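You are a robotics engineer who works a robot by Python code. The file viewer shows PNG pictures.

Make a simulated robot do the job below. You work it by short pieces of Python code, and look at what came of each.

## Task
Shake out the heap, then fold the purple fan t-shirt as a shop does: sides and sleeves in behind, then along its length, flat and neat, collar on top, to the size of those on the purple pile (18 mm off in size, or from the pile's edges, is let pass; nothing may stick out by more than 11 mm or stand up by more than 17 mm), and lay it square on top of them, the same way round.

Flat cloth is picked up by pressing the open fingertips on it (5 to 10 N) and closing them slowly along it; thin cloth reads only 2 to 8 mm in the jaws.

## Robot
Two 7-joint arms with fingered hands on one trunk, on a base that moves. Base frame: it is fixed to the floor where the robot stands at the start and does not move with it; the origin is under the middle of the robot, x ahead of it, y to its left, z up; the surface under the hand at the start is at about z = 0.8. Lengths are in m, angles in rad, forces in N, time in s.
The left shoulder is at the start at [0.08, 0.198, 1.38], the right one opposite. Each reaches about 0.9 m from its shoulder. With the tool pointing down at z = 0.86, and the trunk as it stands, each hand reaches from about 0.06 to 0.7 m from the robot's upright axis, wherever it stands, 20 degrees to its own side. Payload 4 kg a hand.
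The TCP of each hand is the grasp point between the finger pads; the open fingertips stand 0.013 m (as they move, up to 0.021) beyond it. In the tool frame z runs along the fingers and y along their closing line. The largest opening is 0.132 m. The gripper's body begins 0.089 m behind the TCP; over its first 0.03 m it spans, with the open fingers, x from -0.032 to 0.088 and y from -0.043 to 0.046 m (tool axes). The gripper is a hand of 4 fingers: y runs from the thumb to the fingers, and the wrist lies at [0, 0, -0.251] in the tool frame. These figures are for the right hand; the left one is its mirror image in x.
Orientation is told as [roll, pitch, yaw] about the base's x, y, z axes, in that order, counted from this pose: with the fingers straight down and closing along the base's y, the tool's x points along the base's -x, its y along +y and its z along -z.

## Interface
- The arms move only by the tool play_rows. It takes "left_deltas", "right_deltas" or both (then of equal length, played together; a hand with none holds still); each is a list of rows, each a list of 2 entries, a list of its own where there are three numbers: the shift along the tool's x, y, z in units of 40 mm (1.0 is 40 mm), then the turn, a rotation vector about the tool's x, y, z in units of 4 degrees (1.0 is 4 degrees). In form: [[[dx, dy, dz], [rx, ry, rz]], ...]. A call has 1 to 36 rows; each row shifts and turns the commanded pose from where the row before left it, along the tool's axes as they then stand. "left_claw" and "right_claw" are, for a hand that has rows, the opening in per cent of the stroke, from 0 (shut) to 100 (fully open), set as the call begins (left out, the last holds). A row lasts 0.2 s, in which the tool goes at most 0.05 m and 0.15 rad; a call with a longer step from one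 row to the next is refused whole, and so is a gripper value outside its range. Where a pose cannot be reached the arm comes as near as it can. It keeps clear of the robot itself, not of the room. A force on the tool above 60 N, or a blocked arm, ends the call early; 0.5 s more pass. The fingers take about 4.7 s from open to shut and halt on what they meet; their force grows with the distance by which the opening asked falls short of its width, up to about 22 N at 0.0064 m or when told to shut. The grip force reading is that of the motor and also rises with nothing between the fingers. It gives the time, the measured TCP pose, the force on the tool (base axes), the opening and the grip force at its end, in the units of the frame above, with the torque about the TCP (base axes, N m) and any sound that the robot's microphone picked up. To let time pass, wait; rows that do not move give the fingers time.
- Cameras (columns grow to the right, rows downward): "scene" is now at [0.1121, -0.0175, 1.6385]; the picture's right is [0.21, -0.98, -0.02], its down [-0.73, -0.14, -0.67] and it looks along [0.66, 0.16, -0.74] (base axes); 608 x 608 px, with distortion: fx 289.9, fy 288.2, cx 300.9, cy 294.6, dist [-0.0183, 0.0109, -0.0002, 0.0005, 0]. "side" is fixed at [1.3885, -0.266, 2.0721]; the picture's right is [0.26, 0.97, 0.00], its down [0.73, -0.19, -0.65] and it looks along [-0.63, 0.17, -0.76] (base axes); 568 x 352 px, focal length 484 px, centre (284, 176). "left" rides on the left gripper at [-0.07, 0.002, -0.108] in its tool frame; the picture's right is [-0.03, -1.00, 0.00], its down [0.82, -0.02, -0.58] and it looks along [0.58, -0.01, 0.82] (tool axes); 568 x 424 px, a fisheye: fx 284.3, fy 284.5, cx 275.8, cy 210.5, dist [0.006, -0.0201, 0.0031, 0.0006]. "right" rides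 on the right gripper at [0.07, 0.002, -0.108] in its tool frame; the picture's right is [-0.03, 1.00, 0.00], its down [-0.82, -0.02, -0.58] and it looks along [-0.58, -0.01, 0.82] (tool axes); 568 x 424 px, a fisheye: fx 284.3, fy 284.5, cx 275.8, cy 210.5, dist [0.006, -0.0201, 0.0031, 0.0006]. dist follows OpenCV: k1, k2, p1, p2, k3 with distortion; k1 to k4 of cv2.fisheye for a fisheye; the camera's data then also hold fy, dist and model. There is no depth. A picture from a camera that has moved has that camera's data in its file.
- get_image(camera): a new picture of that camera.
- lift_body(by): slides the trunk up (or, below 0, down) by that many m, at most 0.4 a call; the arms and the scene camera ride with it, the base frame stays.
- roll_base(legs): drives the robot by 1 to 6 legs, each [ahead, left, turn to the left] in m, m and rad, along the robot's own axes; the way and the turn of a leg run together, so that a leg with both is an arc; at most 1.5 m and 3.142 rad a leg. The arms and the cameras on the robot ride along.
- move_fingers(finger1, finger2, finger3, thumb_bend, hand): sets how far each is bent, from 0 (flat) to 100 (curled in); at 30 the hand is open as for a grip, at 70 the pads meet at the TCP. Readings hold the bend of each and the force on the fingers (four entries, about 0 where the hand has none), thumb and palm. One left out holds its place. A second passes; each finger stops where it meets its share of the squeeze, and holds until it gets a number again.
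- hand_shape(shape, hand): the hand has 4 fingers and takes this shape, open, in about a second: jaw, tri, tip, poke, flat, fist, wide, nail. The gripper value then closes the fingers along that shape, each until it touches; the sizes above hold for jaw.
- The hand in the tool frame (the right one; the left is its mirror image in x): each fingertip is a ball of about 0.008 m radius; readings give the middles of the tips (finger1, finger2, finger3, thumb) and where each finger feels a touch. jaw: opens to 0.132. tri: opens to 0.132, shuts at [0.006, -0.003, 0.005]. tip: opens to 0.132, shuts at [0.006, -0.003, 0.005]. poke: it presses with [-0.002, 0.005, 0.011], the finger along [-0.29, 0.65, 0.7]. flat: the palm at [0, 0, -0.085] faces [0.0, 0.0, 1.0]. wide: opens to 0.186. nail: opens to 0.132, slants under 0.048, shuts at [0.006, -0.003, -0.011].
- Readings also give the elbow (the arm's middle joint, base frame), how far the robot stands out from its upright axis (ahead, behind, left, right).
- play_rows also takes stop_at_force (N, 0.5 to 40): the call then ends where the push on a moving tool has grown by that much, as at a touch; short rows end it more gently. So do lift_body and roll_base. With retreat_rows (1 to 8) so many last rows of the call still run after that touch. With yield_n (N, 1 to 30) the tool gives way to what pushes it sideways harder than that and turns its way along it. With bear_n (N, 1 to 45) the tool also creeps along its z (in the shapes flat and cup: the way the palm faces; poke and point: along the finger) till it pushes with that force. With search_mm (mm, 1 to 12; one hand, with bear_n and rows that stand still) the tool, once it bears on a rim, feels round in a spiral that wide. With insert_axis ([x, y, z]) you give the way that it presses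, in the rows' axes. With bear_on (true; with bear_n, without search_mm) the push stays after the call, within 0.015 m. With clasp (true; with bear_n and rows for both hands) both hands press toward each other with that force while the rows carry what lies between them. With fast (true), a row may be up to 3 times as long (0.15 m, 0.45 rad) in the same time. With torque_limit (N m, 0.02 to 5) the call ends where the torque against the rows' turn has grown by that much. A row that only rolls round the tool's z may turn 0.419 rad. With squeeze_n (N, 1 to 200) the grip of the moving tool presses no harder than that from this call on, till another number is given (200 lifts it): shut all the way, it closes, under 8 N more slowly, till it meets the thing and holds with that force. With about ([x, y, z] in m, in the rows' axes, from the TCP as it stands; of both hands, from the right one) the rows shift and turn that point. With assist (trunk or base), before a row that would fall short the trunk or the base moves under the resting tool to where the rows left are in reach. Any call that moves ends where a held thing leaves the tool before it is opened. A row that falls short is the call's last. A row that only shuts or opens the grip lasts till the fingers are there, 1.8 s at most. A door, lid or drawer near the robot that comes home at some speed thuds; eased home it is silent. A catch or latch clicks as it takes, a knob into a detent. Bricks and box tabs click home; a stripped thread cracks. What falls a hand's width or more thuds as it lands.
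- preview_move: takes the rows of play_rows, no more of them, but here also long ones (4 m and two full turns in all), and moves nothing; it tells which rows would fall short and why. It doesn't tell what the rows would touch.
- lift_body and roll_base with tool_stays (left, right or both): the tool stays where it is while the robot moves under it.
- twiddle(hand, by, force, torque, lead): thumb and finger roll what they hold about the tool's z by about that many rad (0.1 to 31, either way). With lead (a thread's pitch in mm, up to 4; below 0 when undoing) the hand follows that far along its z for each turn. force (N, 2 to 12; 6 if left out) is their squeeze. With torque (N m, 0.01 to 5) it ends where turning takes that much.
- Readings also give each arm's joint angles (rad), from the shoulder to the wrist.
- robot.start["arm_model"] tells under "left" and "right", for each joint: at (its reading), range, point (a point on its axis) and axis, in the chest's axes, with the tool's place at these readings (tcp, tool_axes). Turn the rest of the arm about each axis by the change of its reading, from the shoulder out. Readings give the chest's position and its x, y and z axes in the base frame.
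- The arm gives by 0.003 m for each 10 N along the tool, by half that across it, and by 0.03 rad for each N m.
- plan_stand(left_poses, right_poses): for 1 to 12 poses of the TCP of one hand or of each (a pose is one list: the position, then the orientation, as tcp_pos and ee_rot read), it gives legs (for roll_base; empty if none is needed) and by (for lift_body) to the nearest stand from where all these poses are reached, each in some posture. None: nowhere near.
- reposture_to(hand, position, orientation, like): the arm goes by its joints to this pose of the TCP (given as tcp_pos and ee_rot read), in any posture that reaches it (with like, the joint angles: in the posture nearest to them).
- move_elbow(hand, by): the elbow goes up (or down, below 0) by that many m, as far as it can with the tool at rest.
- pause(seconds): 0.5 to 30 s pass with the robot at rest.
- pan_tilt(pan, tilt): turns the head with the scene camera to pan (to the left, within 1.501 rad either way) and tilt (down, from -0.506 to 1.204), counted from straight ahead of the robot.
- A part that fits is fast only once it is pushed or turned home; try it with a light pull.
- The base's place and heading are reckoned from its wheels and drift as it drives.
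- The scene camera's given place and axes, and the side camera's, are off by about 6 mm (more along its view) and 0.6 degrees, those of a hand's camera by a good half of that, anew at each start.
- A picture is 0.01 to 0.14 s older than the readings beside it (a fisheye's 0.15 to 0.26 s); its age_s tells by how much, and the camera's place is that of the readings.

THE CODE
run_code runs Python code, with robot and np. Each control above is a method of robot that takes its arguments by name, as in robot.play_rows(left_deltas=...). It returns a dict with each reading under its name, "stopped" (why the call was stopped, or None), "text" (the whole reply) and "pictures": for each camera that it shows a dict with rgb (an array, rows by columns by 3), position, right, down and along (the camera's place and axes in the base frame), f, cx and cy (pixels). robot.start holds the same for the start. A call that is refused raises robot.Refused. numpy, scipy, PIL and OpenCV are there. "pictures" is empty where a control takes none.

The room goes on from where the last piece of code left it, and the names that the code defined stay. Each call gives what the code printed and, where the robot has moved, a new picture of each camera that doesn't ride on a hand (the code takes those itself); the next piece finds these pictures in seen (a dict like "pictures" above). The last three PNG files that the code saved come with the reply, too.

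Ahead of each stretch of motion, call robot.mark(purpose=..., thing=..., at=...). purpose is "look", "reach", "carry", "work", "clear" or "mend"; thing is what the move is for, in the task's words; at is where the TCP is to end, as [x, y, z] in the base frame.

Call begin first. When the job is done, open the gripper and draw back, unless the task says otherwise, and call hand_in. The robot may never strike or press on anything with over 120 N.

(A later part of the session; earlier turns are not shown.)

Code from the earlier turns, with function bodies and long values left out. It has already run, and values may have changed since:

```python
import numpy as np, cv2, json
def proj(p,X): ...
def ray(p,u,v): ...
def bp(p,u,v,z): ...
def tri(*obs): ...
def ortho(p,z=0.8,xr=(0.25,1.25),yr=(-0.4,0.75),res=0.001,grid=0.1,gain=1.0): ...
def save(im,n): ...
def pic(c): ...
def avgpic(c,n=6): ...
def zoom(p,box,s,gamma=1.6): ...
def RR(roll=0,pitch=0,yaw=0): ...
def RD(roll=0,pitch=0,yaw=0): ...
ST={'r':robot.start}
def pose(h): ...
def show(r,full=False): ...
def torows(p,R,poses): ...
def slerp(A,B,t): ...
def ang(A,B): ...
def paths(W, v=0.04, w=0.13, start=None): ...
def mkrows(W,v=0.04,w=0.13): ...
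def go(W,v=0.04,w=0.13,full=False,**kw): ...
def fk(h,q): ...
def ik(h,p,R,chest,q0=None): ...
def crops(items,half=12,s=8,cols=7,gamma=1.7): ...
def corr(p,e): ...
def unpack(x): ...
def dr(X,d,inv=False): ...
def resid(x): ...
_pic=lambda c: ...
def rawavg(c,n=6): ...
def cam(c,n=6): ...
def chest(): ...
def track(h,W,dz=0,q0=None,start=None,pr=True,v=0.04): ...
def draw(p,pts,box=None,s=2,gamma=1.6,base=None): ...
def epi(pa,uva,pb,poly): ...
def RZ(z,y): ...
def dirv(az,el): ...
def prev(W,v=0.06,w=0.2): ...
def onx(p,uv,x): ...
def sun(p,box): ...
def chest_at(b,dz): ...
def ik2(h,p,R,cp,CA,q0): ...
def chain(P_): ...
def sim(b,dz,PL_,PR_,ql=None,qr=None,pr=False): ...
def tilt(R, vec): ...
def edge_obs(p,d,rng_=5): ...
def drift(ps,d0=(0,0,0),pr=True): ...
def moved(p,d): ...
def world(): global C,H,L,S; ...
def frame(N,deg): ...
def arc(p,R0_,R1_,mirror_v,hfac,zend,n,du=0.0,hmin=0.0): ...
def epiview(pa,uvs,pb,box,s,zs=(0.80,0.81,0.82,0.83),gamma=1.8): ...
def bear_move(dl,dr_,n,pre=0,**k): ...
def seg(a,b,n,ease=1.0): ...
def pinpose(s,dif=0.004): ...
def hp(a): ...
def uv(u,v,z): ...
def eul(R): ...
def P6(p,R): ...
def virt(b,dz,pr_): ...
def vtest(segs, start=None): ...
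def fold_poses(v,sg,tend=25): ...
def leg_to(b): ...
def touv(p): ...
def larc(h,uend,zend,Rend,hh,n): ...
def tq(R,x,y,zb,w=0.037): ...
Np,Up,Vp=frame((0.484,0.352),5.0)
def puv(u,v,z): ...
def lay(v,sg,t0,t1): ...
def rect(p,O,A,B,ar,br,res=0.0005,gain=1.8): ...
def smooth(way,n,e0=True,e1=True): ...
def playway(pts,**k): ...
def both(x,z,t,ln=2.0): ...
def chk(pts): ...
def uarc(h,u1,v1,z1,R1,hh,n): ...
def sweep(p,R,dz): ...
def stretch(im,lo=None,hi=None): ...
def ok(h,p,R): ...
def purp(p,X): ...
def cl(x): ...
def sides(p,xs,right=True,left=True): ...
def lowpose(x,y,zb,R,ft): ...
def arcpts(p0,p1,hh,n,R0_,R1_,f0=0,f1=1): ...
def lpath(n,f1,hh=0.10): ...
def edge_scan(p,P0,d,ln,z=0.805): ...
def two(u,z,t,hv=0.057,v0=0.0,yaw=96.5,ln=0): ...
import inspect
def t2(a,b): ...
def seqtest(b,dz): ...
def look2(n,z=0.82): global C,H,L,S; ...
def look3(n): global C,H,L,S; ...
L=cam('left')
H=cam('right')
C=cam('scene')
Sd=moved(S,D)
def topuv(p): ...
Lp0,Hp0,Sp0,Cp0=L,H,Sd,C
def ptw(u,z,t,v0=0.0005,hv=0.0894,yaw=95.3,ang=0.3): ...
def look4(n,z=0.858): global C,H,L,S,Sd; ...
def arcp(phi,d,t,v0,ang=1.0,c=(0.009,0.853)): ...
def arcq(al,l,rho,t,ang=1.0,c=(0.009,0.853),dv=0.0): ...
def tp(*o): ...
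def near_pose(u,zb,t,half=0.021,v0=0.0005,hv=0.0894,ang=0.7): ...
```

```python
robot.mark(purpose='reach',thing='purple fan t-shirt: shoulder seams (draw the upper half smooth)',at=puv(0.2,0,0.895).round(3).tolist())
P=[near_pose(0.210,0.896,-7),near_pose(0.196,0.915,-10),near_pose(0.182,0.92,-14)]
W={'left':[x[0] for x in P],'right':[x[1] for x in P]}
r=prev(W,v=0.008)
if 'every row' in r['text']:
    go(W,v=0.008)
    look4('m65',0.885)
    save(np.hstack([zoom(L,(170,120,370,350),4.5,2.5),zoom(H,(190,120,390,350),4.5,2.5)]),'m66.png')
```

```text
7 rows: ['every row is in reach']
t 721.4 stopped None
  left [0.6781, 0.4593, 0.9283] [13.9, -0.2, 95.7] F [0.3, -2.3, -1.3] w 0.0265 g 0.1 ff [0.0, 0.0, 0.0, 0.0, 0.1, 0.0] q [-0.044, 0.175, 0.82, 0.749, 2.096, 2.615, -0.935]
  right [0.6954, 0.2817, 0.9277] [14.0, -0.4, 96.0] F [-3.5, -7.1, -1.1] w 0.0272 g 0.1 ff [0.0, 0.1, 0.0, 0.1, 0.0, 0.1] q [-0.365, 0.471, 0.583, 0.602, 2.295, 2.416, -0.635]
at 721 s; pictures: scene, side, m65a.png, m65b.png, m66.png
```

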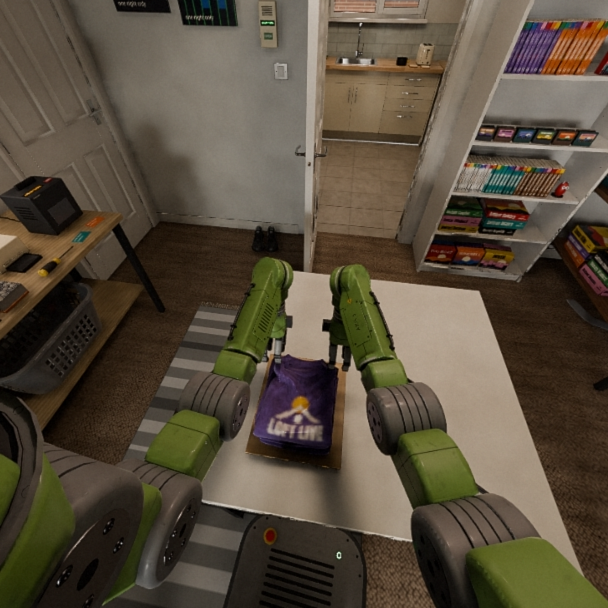

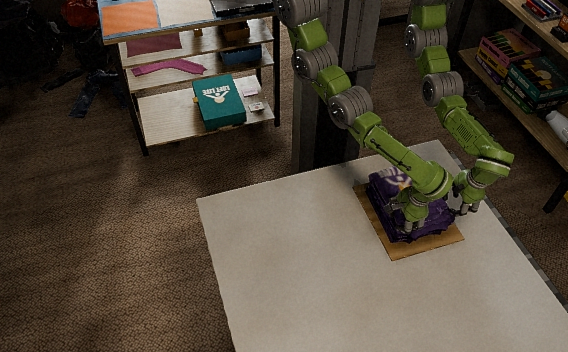

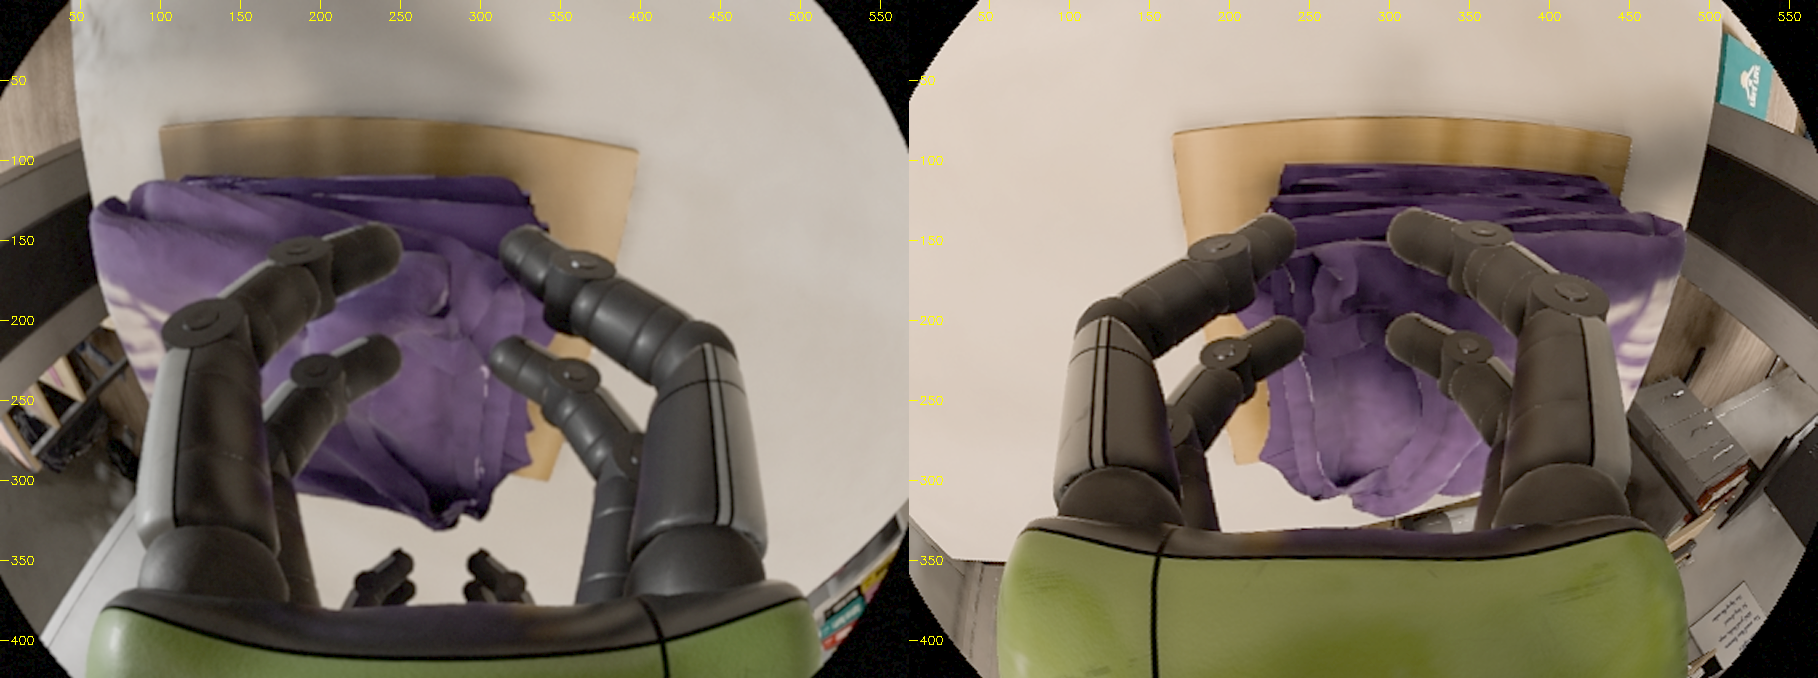

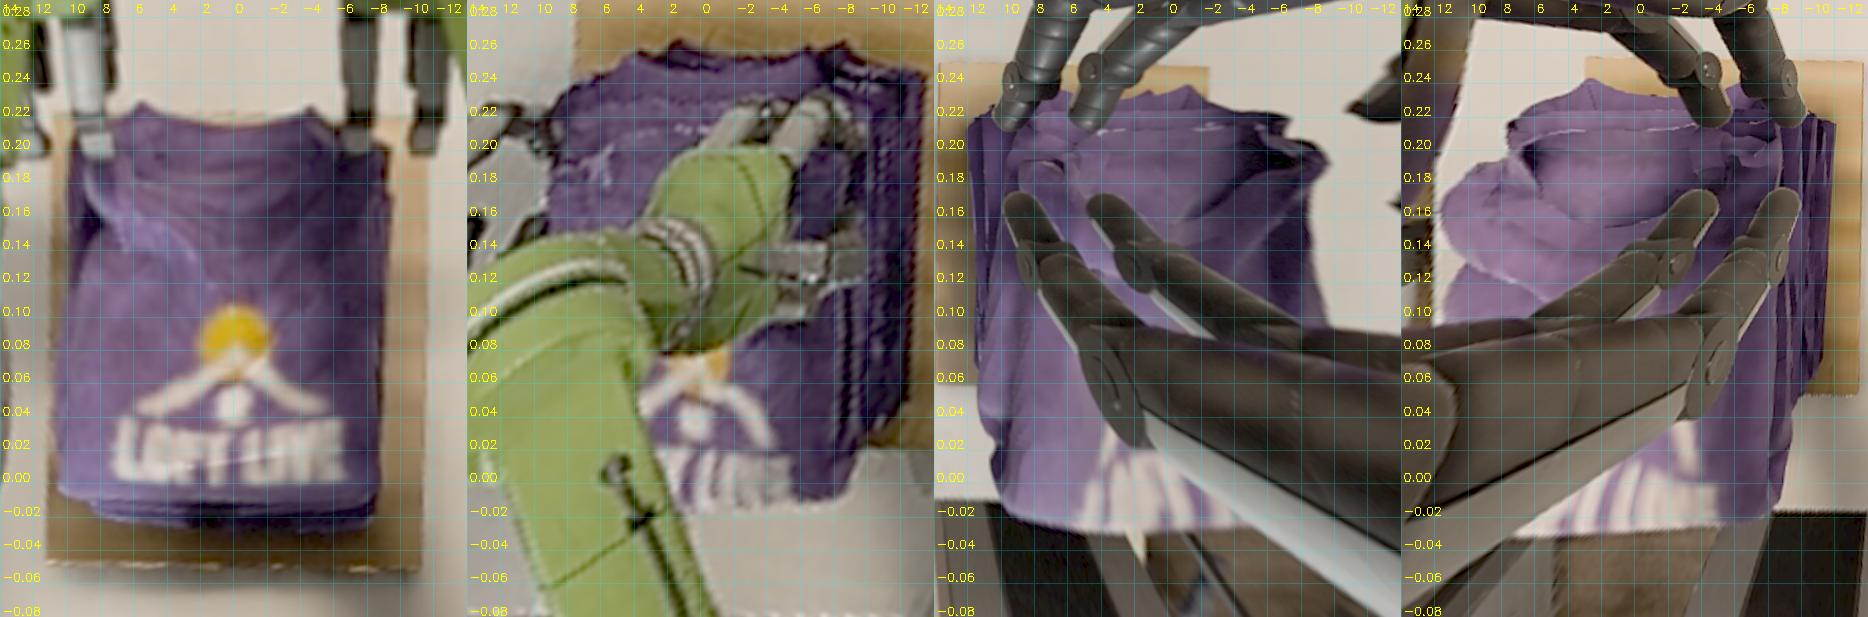

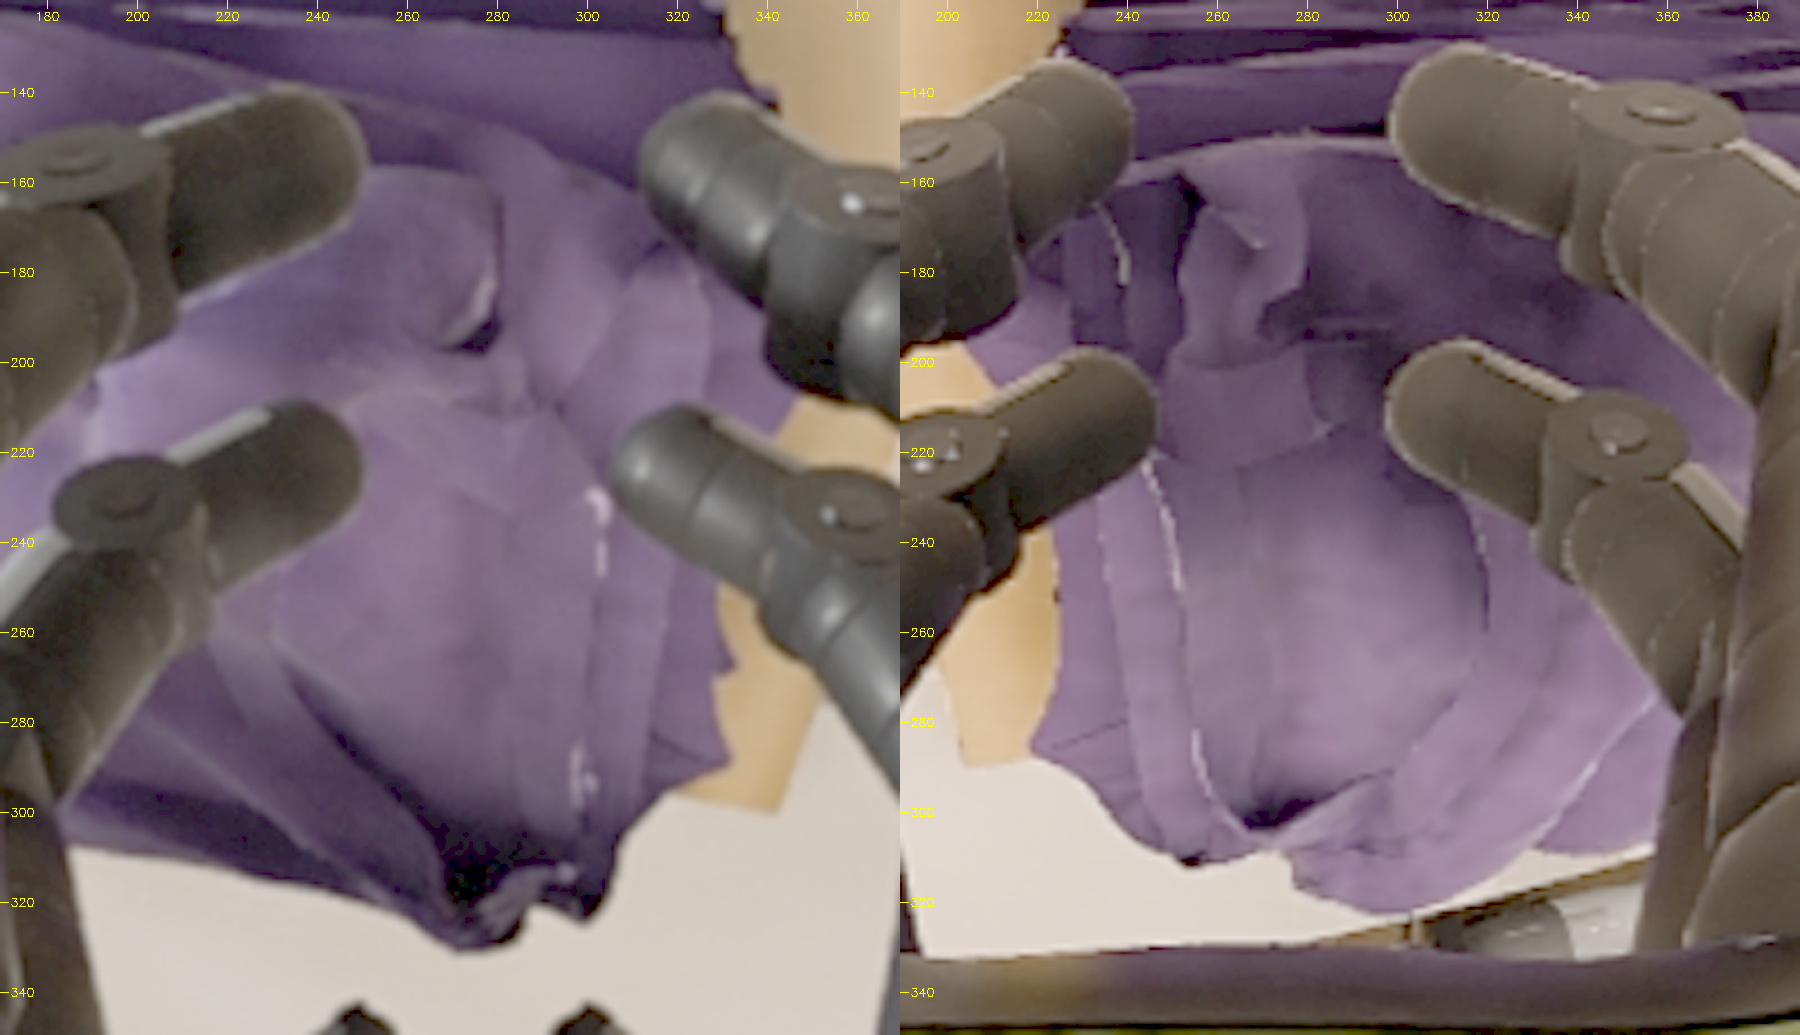

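```python
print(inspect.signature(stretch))
L=cam('left',12);H=cam('right',12)
def enh(p,box,s,lo=1,hi=99.5):
    x0,y0,x1,y1=box; g=p['rgb'][y0:y1,x0:x1].astype(float); m=(g[...,2]>g[...,1]*1.15)
    y=np.log(g[...,0]+g[...,2]+4); a,b=np.percentile(y[m],[lo,hi])
    full=np.log(p['rgb'][...,0].astype(float)+p['rgb'][...,2]+4); full=full+1.2*(full-cv2.GaussianBlur(full,(0,0),5))
    im=(np.clip((full-a)/(b-a)*0.85+0.05,0,1)*255).astype(np.uint8)
    return zoom(np.dstack([im]*3),box,s,1.0)
save(np.hstack([enh(L,(200,140,340,335),6),enh(H,(215,135,355,330),6)]),'m67.png')
save(np.hstack([enh(C,(260,345,345,400),11),enh(Sd,(380,190,465,245),11)]),'m68.png')
```

```text
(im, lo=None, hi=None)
at 721 s; pictures: m67.png, m68.png
```

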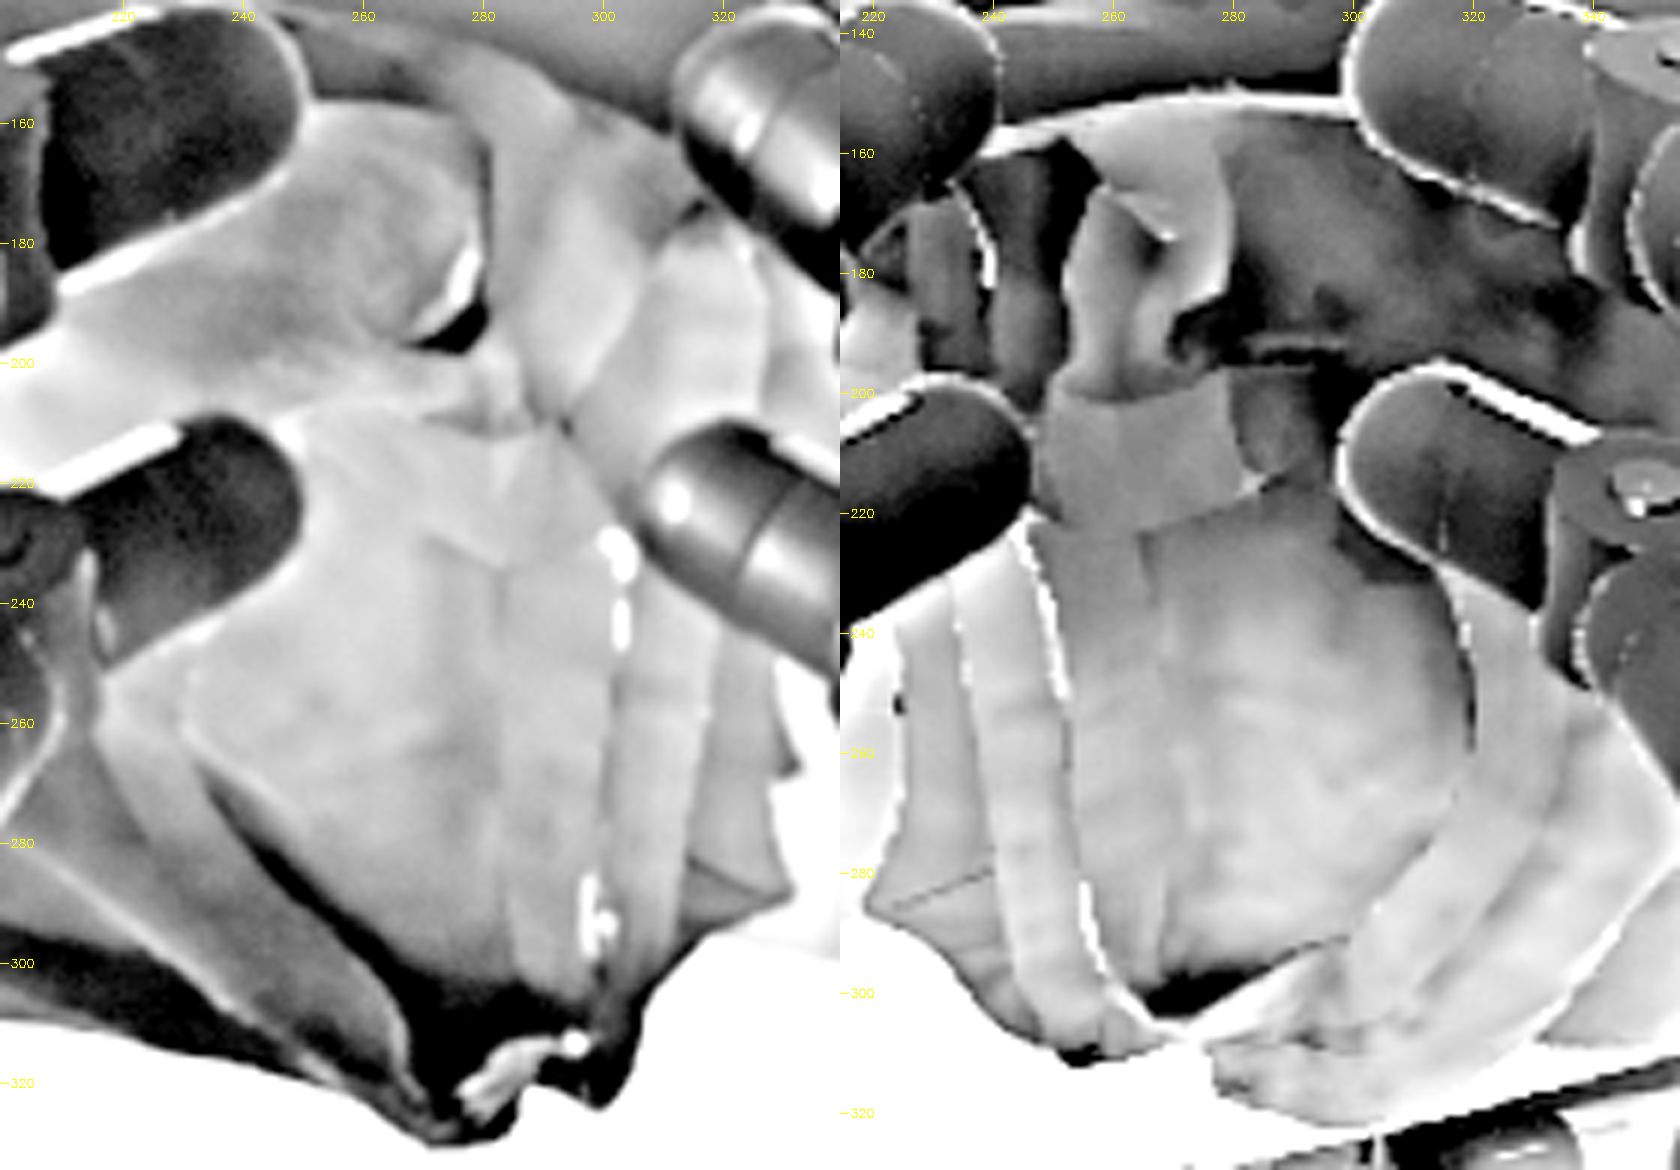

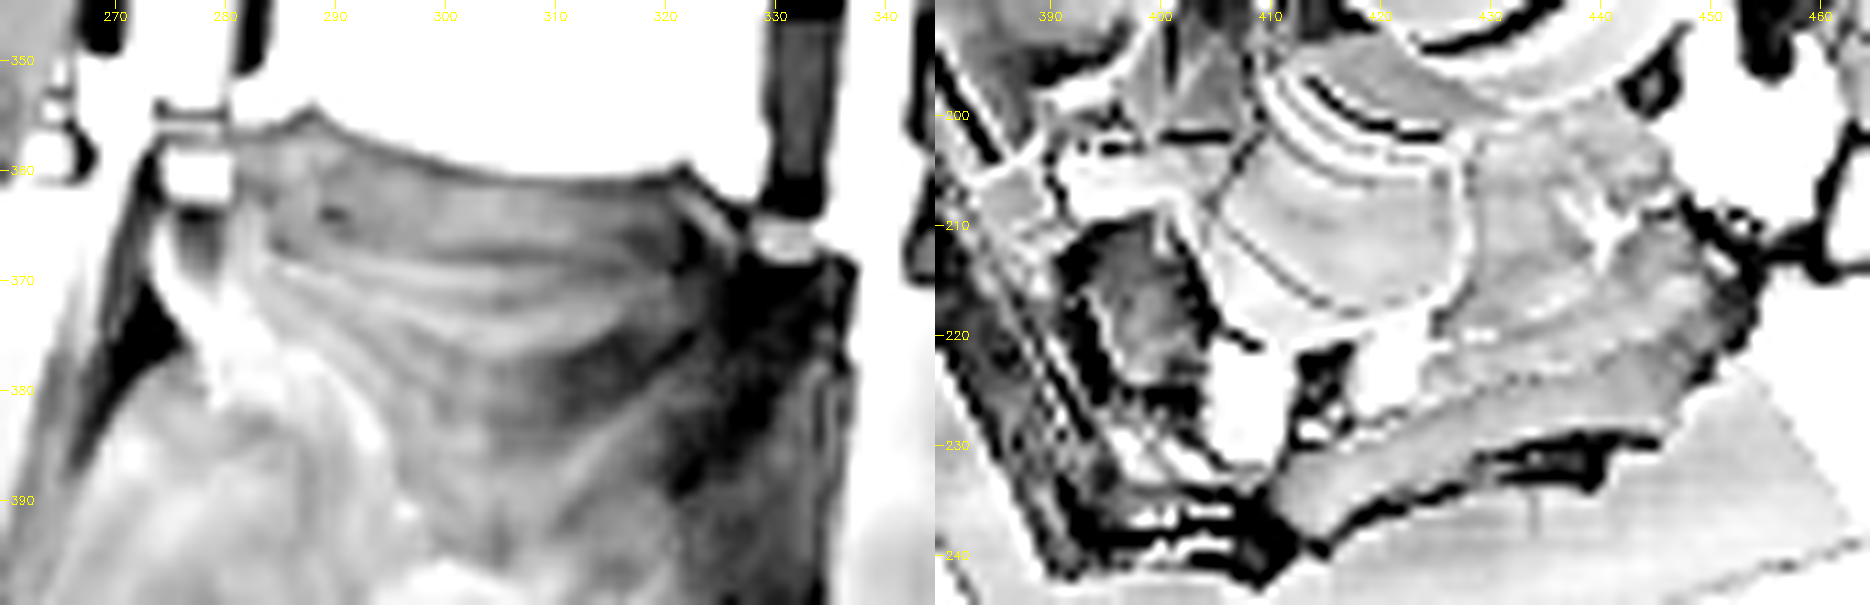

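```python
def onv(p,px,py,v):
    d=ray(p,px,py); s=(v-topuv(p['position'])[1])/(d@Vp); X=p['position']+s*d; return round(topuv(X)[0],4),round(X[2],4)
def onz(p,px,py,z):
    return np.round(topuv(bp(p,px,py,z)),4)
for nm,(px,py) in {'R apex':(273,330),'R fwd':(286,326),'R notch':(289,321),'R hem':(300,323),'R back':(240,317),'R neck pt':(295,313),'R mid':(190,307)}.items(): print(nm,[onv(L,px,py,v) for v in (-0.055,-0.07,-0.085)])
for nm,(px,py) in {'L top':(298,322),'L front':(277,316),'L notch':(274,309),'L hem':(254,311),'L back':(330,309),'L neck':(260,303)}.items(): print(nm,[onv(H,px,py,v) for v in (0.05,0.07,0.085)])
ims=[rect(p,puv(0,0,z),Up,Vp,(0.13,0.26),vr,res=0.00022,gain=2.6) for p,z,vr in ((L,0.885,(0.02,0.115)),(L,0.9,(0.02,0.115)),(H,0.885,(-0.11,-0.015)),(H,0.9,(-0.11,-0.015)))]
save(np.hstack(ims),'m69.png')
ims=[rect(H,puv(0,0.075,0),np.array([0,0,1.]),Up,(0.84,0.94),(0.06,0.26),res=0.00022,gain=2.2),rect(L,puv(0,-0.07,0),np.array([0,0,1.]),Up,(0.84,0.94),(0.06,0.26),res=0.00022,gain=2.2)]
save(np.hstack(ims),'m70.png')
```

```text
R apex [(0.1988, np.float64(0.9074)), (0.1969, np.float64(0.8987)), (0.1951, np.float64(0.8899))]
R fwd [(0.2086, np.float64(0.9005)), (0.2074, np.float64(0.8913)), (0.2063, np.float64(0.8821))]
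R notch [(0.21, np.float64(0.8947)), (0.2089, np.float64(0.8851)), (0.2079, np.float64(0.8755))]
R hem [(0.2198, np.float64(0.8944)), (0.2194, np.float64(0.8848)), (0.219, np.float64(0.8752))]
R back [(0.1675, np.float64(0.9024)), (0.1634, np.float64(0.8933)), (0.1594, np.float64(0.8843))]
R neck pt [(0.2134, np.float64(0.8849)), (0.2125, np.float64(0.8746)), (0.2117, np.float64(0.8643))]
R mid [(0.1201, np.float64(0.9069)), (0.1127, np.float64(0.8981)), (0.1054, np.float64(0.8893))]
L top [(0.1836, np.float64(0.9217)), (0.179, np.float64(0.9102)), (0.1755, np.float64(0.9016))]
L front [(0.1992, np.float64(0.911)), (0.196, np.float64(0.8985)), (0.1937, np.float64(0.8892))]
L notch [(0.1999, np.float64(0.9032)), (0.1968, np.float64(0.8899)), (0.1945, np.float64(0.88))]
L hem [(0.2173, np.float64(0.9011)), (0.2159, np.float64(0.8876)), (0.2148, np.float64(0.8775))]
L back [(0.1525, np.float64(0.9169)), (0.1449, np.float64(0.9049)), (0.1392, np.float64(0.896))]
L neck [(0.2103, np.float64(0.8938)), (0.2083, np.float64(0.8796)), (0.2067, np.float64(0.869))]
at 721 s; pictures: m69.png, m70.png
```

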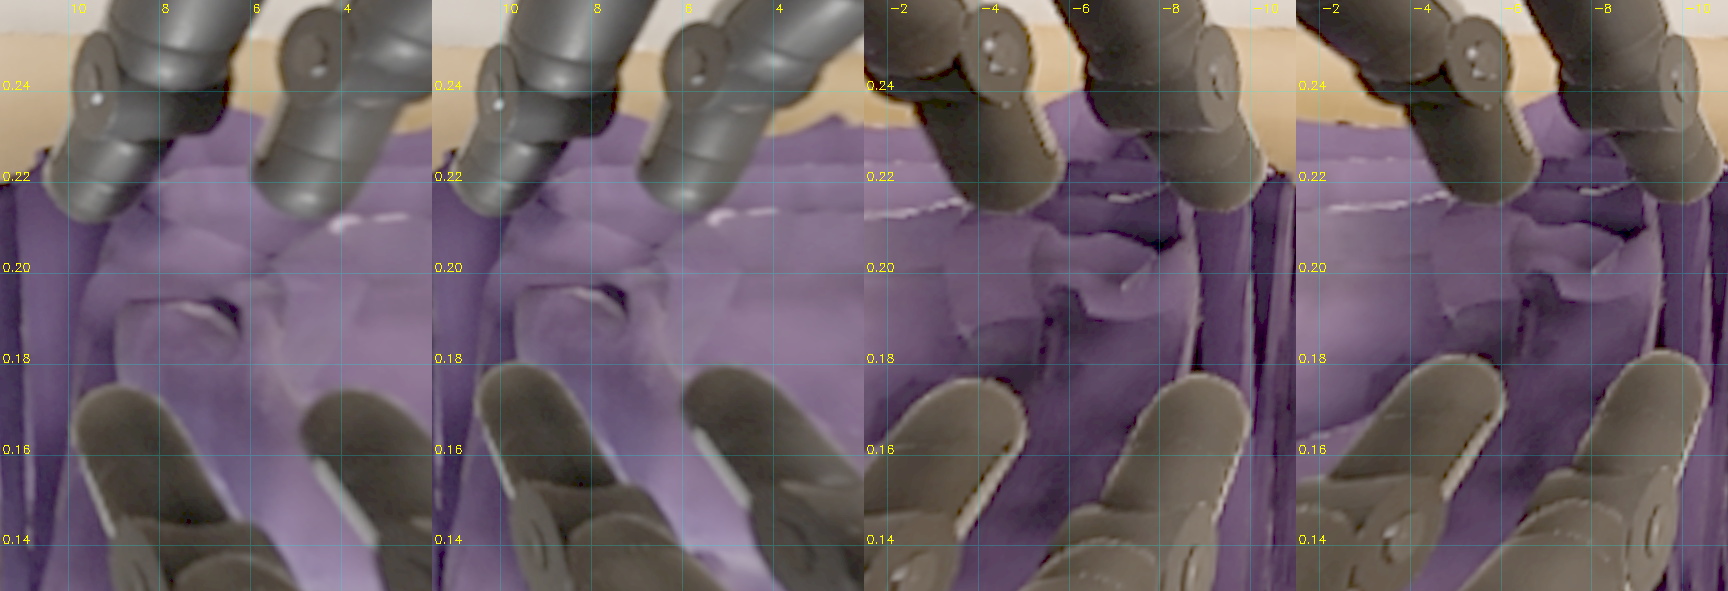

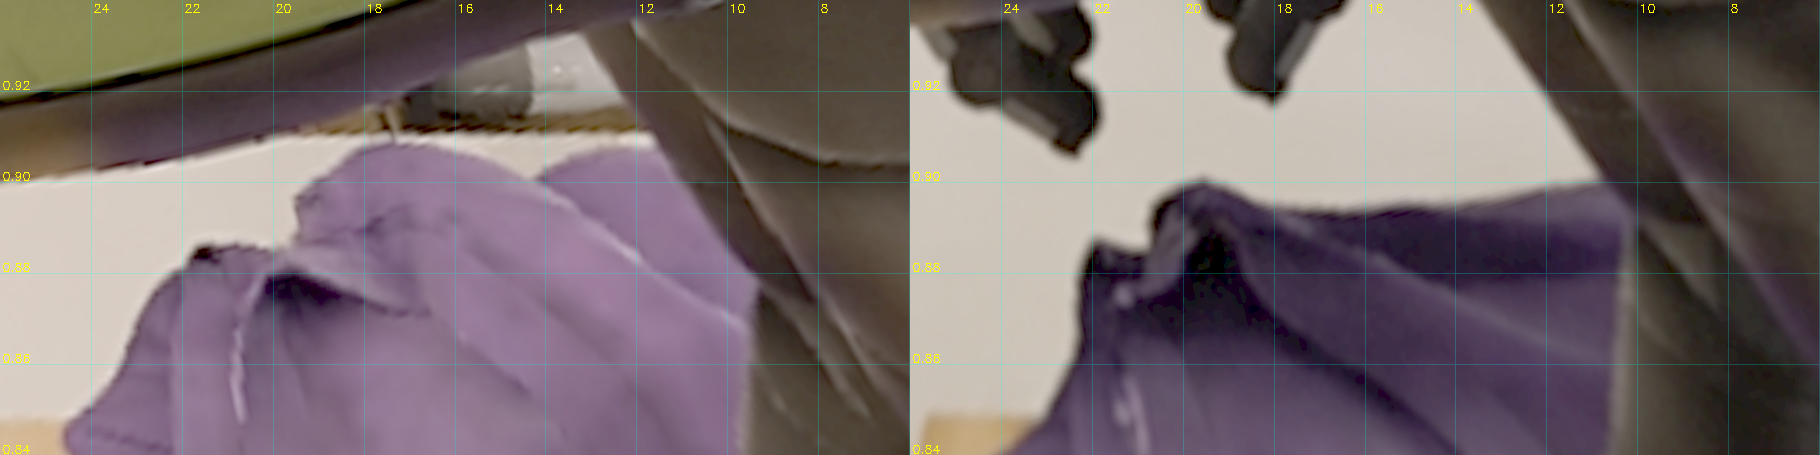

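```python
def far_pose(h,u,v,zb,t,half=0.021,yaw=95.7):
    # inner pair: far tip centre at (u,v), its bottom at zb
    tt=np.radians(t); s=1 if h=='left' else -1
    u_=u-0.005*np.sin(tt)-half*np.cos(tt); z_=zb+0.008+0.005*np.cos(tt)-half*np.sin(tt)
    return puv(u_,v+s*0.018,z_),tilt(RD(0,0,yaw),Up[:2]*t)
W={'left':[far_pose('left',0.214,0.074,0.898,-11),far_pose('left',0.213,0.074,0.877,-10)],
   'right':[far_pose('right',0.2225,-0.070,0.898,-11),far_pose('right',0.222,-0.070,0.877,-10)]}
r=prev(W,v=0.006)
if 'every row' in r['text']:
    go(W,v=0.006)
    look4('m71',0.885)
    save(np.hstack([zoom(L,(190,150,370,350),5,2.7),zoom(H,(190,140,370,340),5,2.7)]),'m72.png')
```

```text
7 rows: ['every row is in reach']
t 723.1 stopped None
  left [0.6683, 0.4609, 0.894] [10.4, -0.1, 95.6] F [-1.4, -2.8, 0.2] w 0.0265 g 0.0 ff [0.0, 0.0, 0.0, 0.0, 0.1, 0.1] q [-0.045, 0.103, 0.721, 0.908, 2.211, 2.457, -0.817]
  right [0.6928, 0.2822, 0.8928] [10.4, -0.1, 95.6] F [-2.7, -5.4, -0.1] w 0.0272 g 0.2 ff [0.0, 0.0, 0.1, 0.1, 0.1, 0.0] q [-0.375, 0.417, 0.511, 0.703, 2.379, 2.264, -0.518]
at 723 s; pictures: scene, side, m71a.png, m71b.png, m72.png
```

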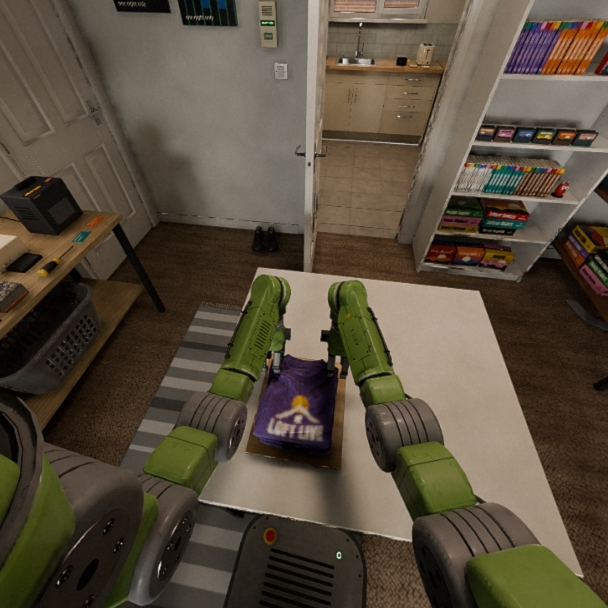

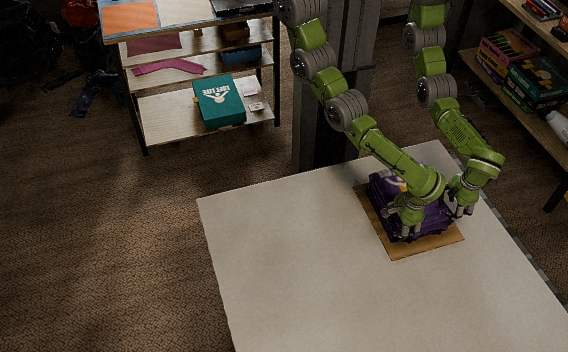

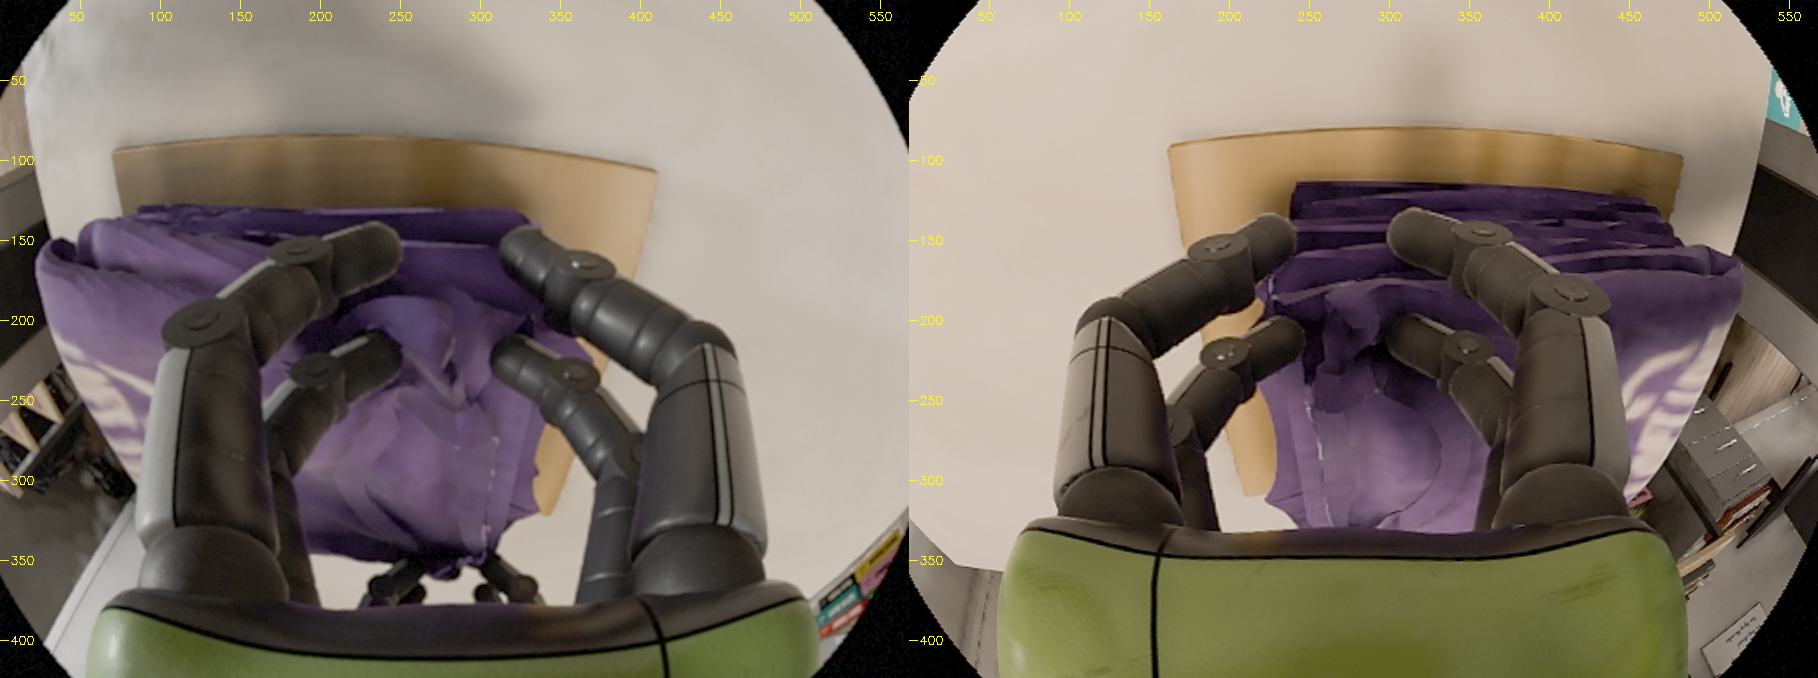

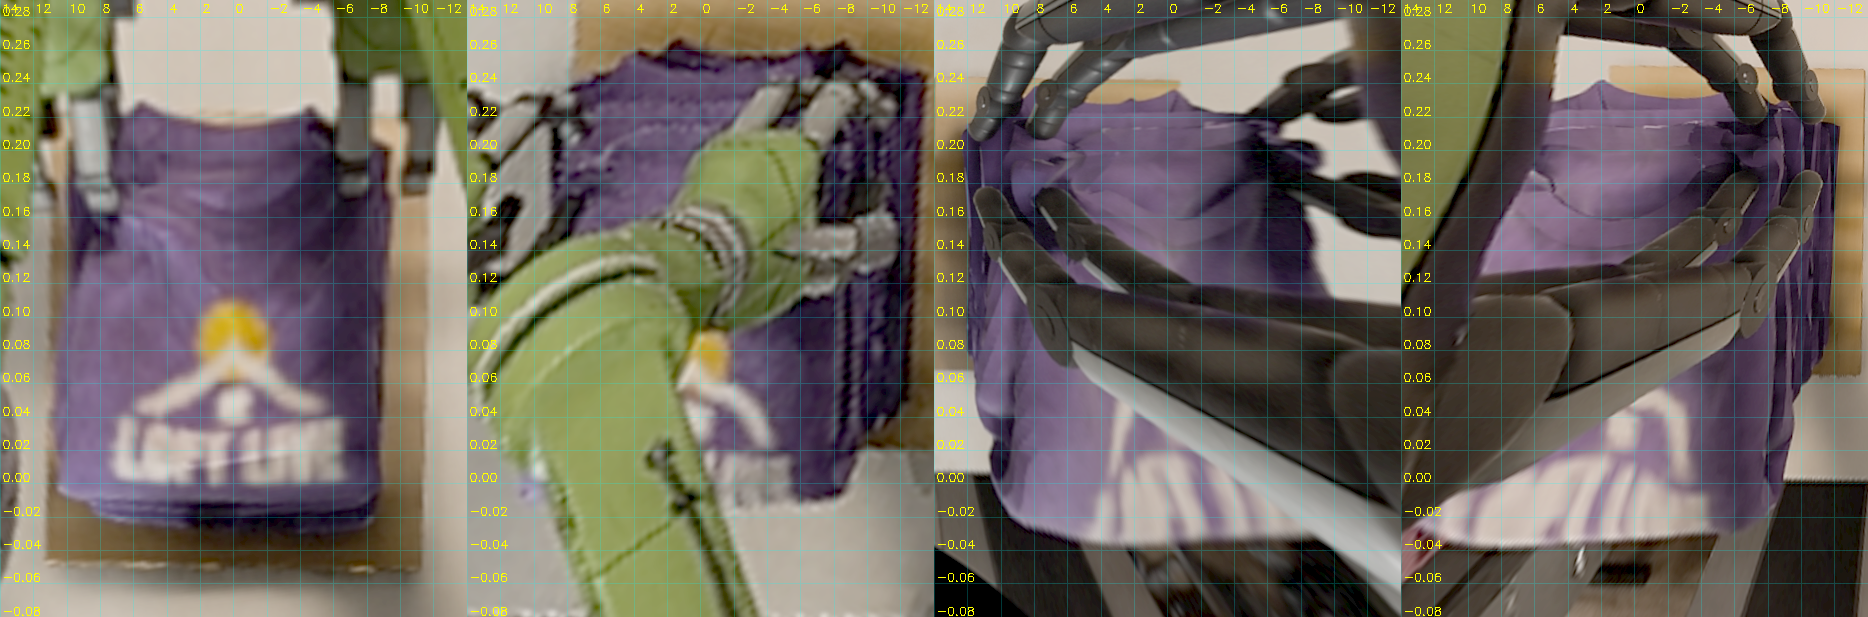

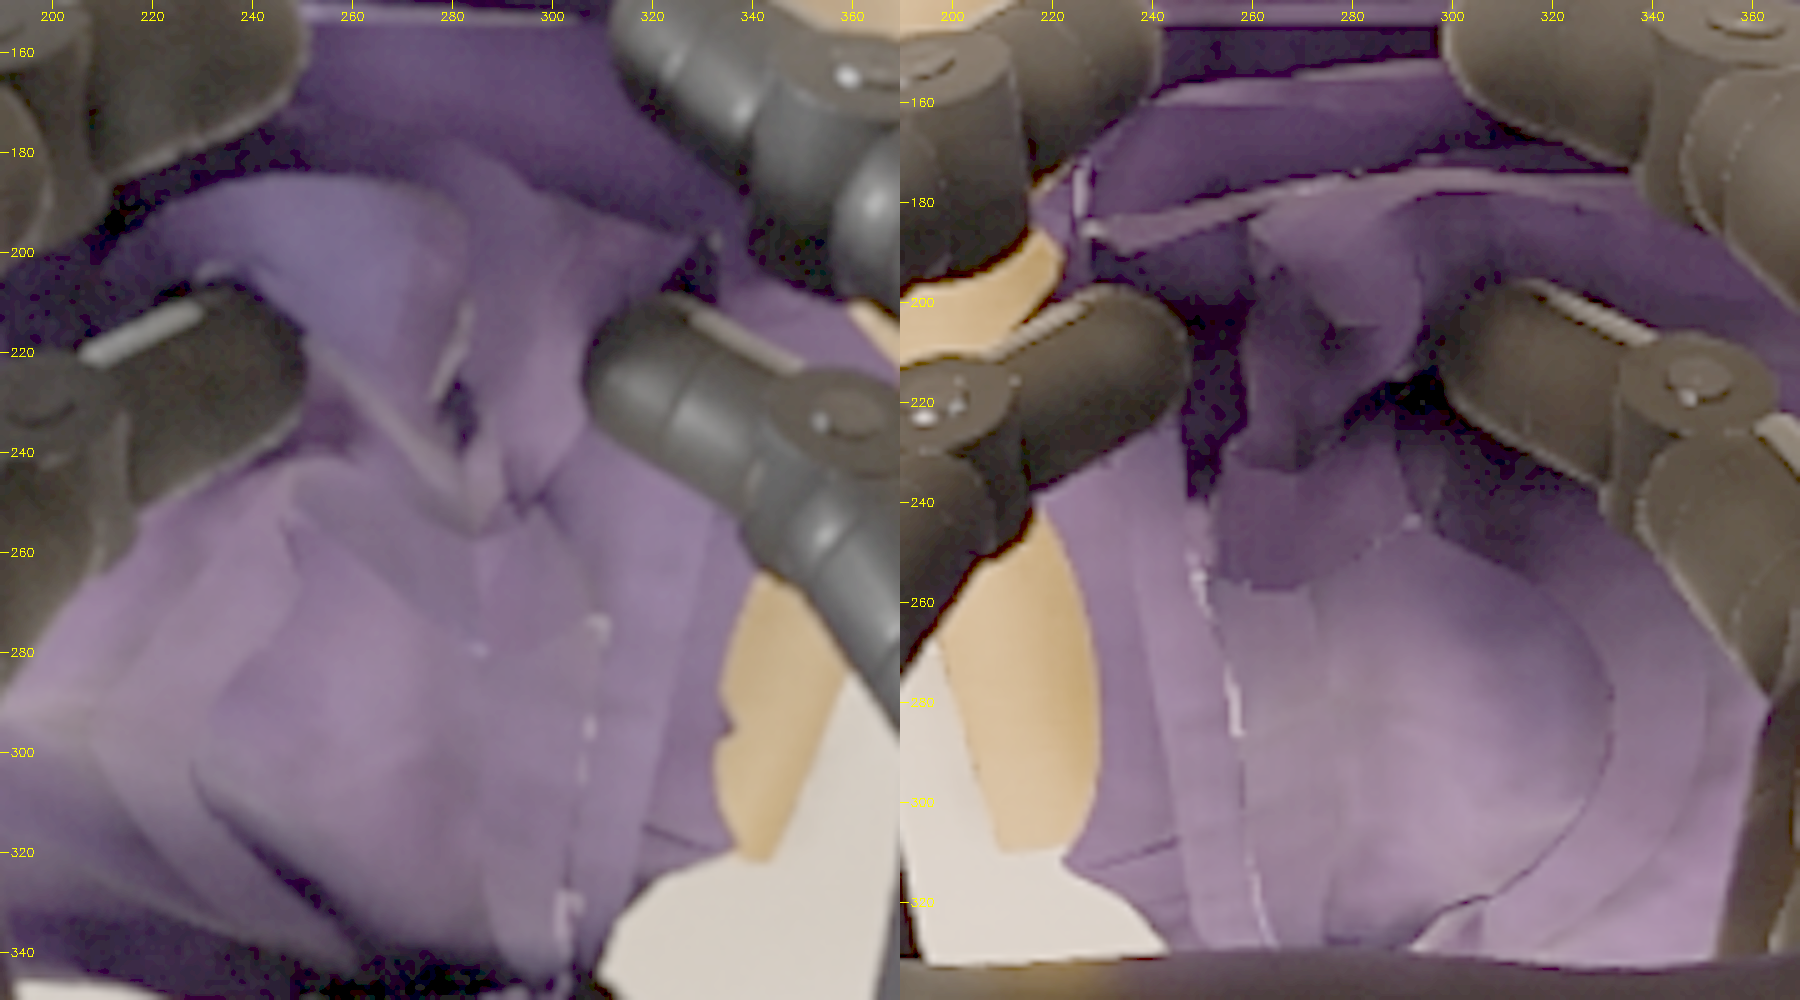

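```python
rows={}
for h,du in (('left',0.007),('right',0.009)):
    p,R=pose(h)
    ps=[(p+Up*du*k/4+np.array([0,0,-0.0008*k/4]),R) for k in range(1,5)]; ps+=[ps[-1]]*3
    rows[h+'_deltas']=torows(p,R,ps)
show(robot.play_rows(**rows,left_claw=0,right_claw=0))
print(ST['r']['left_fingertips'],ST['r']['right_fingertips'])
robot.mark(purpose='work',thing='purple fan t-shirt: draw the upper half smooth',at=puv(0.235,0,0.9).round(3).tolist())
W={h:[(pose(h)[0]+np.array([0,0,0.012])+Up*0.002,pose(h)[1]),(pose(h)[0]+np.array([0,0,0.022])+Up*d+Vp*dv,pose(h)[1])] for h,d,dv in (('left',0.012,0.001),('right',0.008,-0.001))}
r=prev(W,v=0.005)
if 'every row' in r['text']: go(W,v=0.005)
look4('m73',0.885)
save(np.hstack([zoom(L,(190,150,370,350),5,2.7),zoom(H,(190,140,370,340),5,2.7)]),'m74.png')
```

```text
t 725.1 stopped None
  left [0.6754, 0.4615, 0.8929] [10.4, -0.1, 95.6] F [-0.2, -3.8, 0.7] w 0.0 g 19.9 ff [0.1, 0.0, 0.0, 0.0, 0.0, 0.0] q [-0.044, 0.141, 0.693, 0.888, 2.225, 2.438, -0.805]
  right [0.7018, 0.2823, 0.893] [10.3, -0.2, 95.6] F [-4.0, -5.9, 0.2] w 0.0 g 21.9 ff [0.0, 0.0, 0.1, 0.1, 0.1, 0.0] q [-0.37, 0.466, 0.473, 0.675, 2.396, 2.236, -0.508]
[[-0.0175, 0.0079, 0.007], [0.0184, 0.0106, 0.0062], [0.0173, -0.005, 0.0075], [-0.0179, -0.0031, 0.007]] [[0.0178, 0.006, 0.0073], [-0.018, 0.0091, 0.0073], [-0.0179, -0.0052, 0.0072], [0.0178, -0.0031, 0.0055]]
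6 rows: ['every row is in reach']
t 727.2 stopped None
  left [0.6869, 0.464, 0.9152] [10.4, -0.2, 95.6] F [-1.6, -3.4, -0.4] w 0.0 g 21.8 ff [0.0, 0.0, 0.1, 0.0, 0.0, 0.0] q [-0.038, 0.173, 0.738, 0.841, 2.176, 2.501, -0.857]
  right [0.7098, 0.2824, 0.915] [10.4, -0.1, 95.6] F [-4.5, -7.1, -1.2] w 0.0 g 22.1 ff [0.1, 0.1, 0.1, 0.0, 0.1, 0.0] q [-0.365, 0.485, 0.513, 0.653, 2.354, 2.299, -0.55]
at 733 s; pictures: scene, side, m73a.png, m73b.png, m74.png
```

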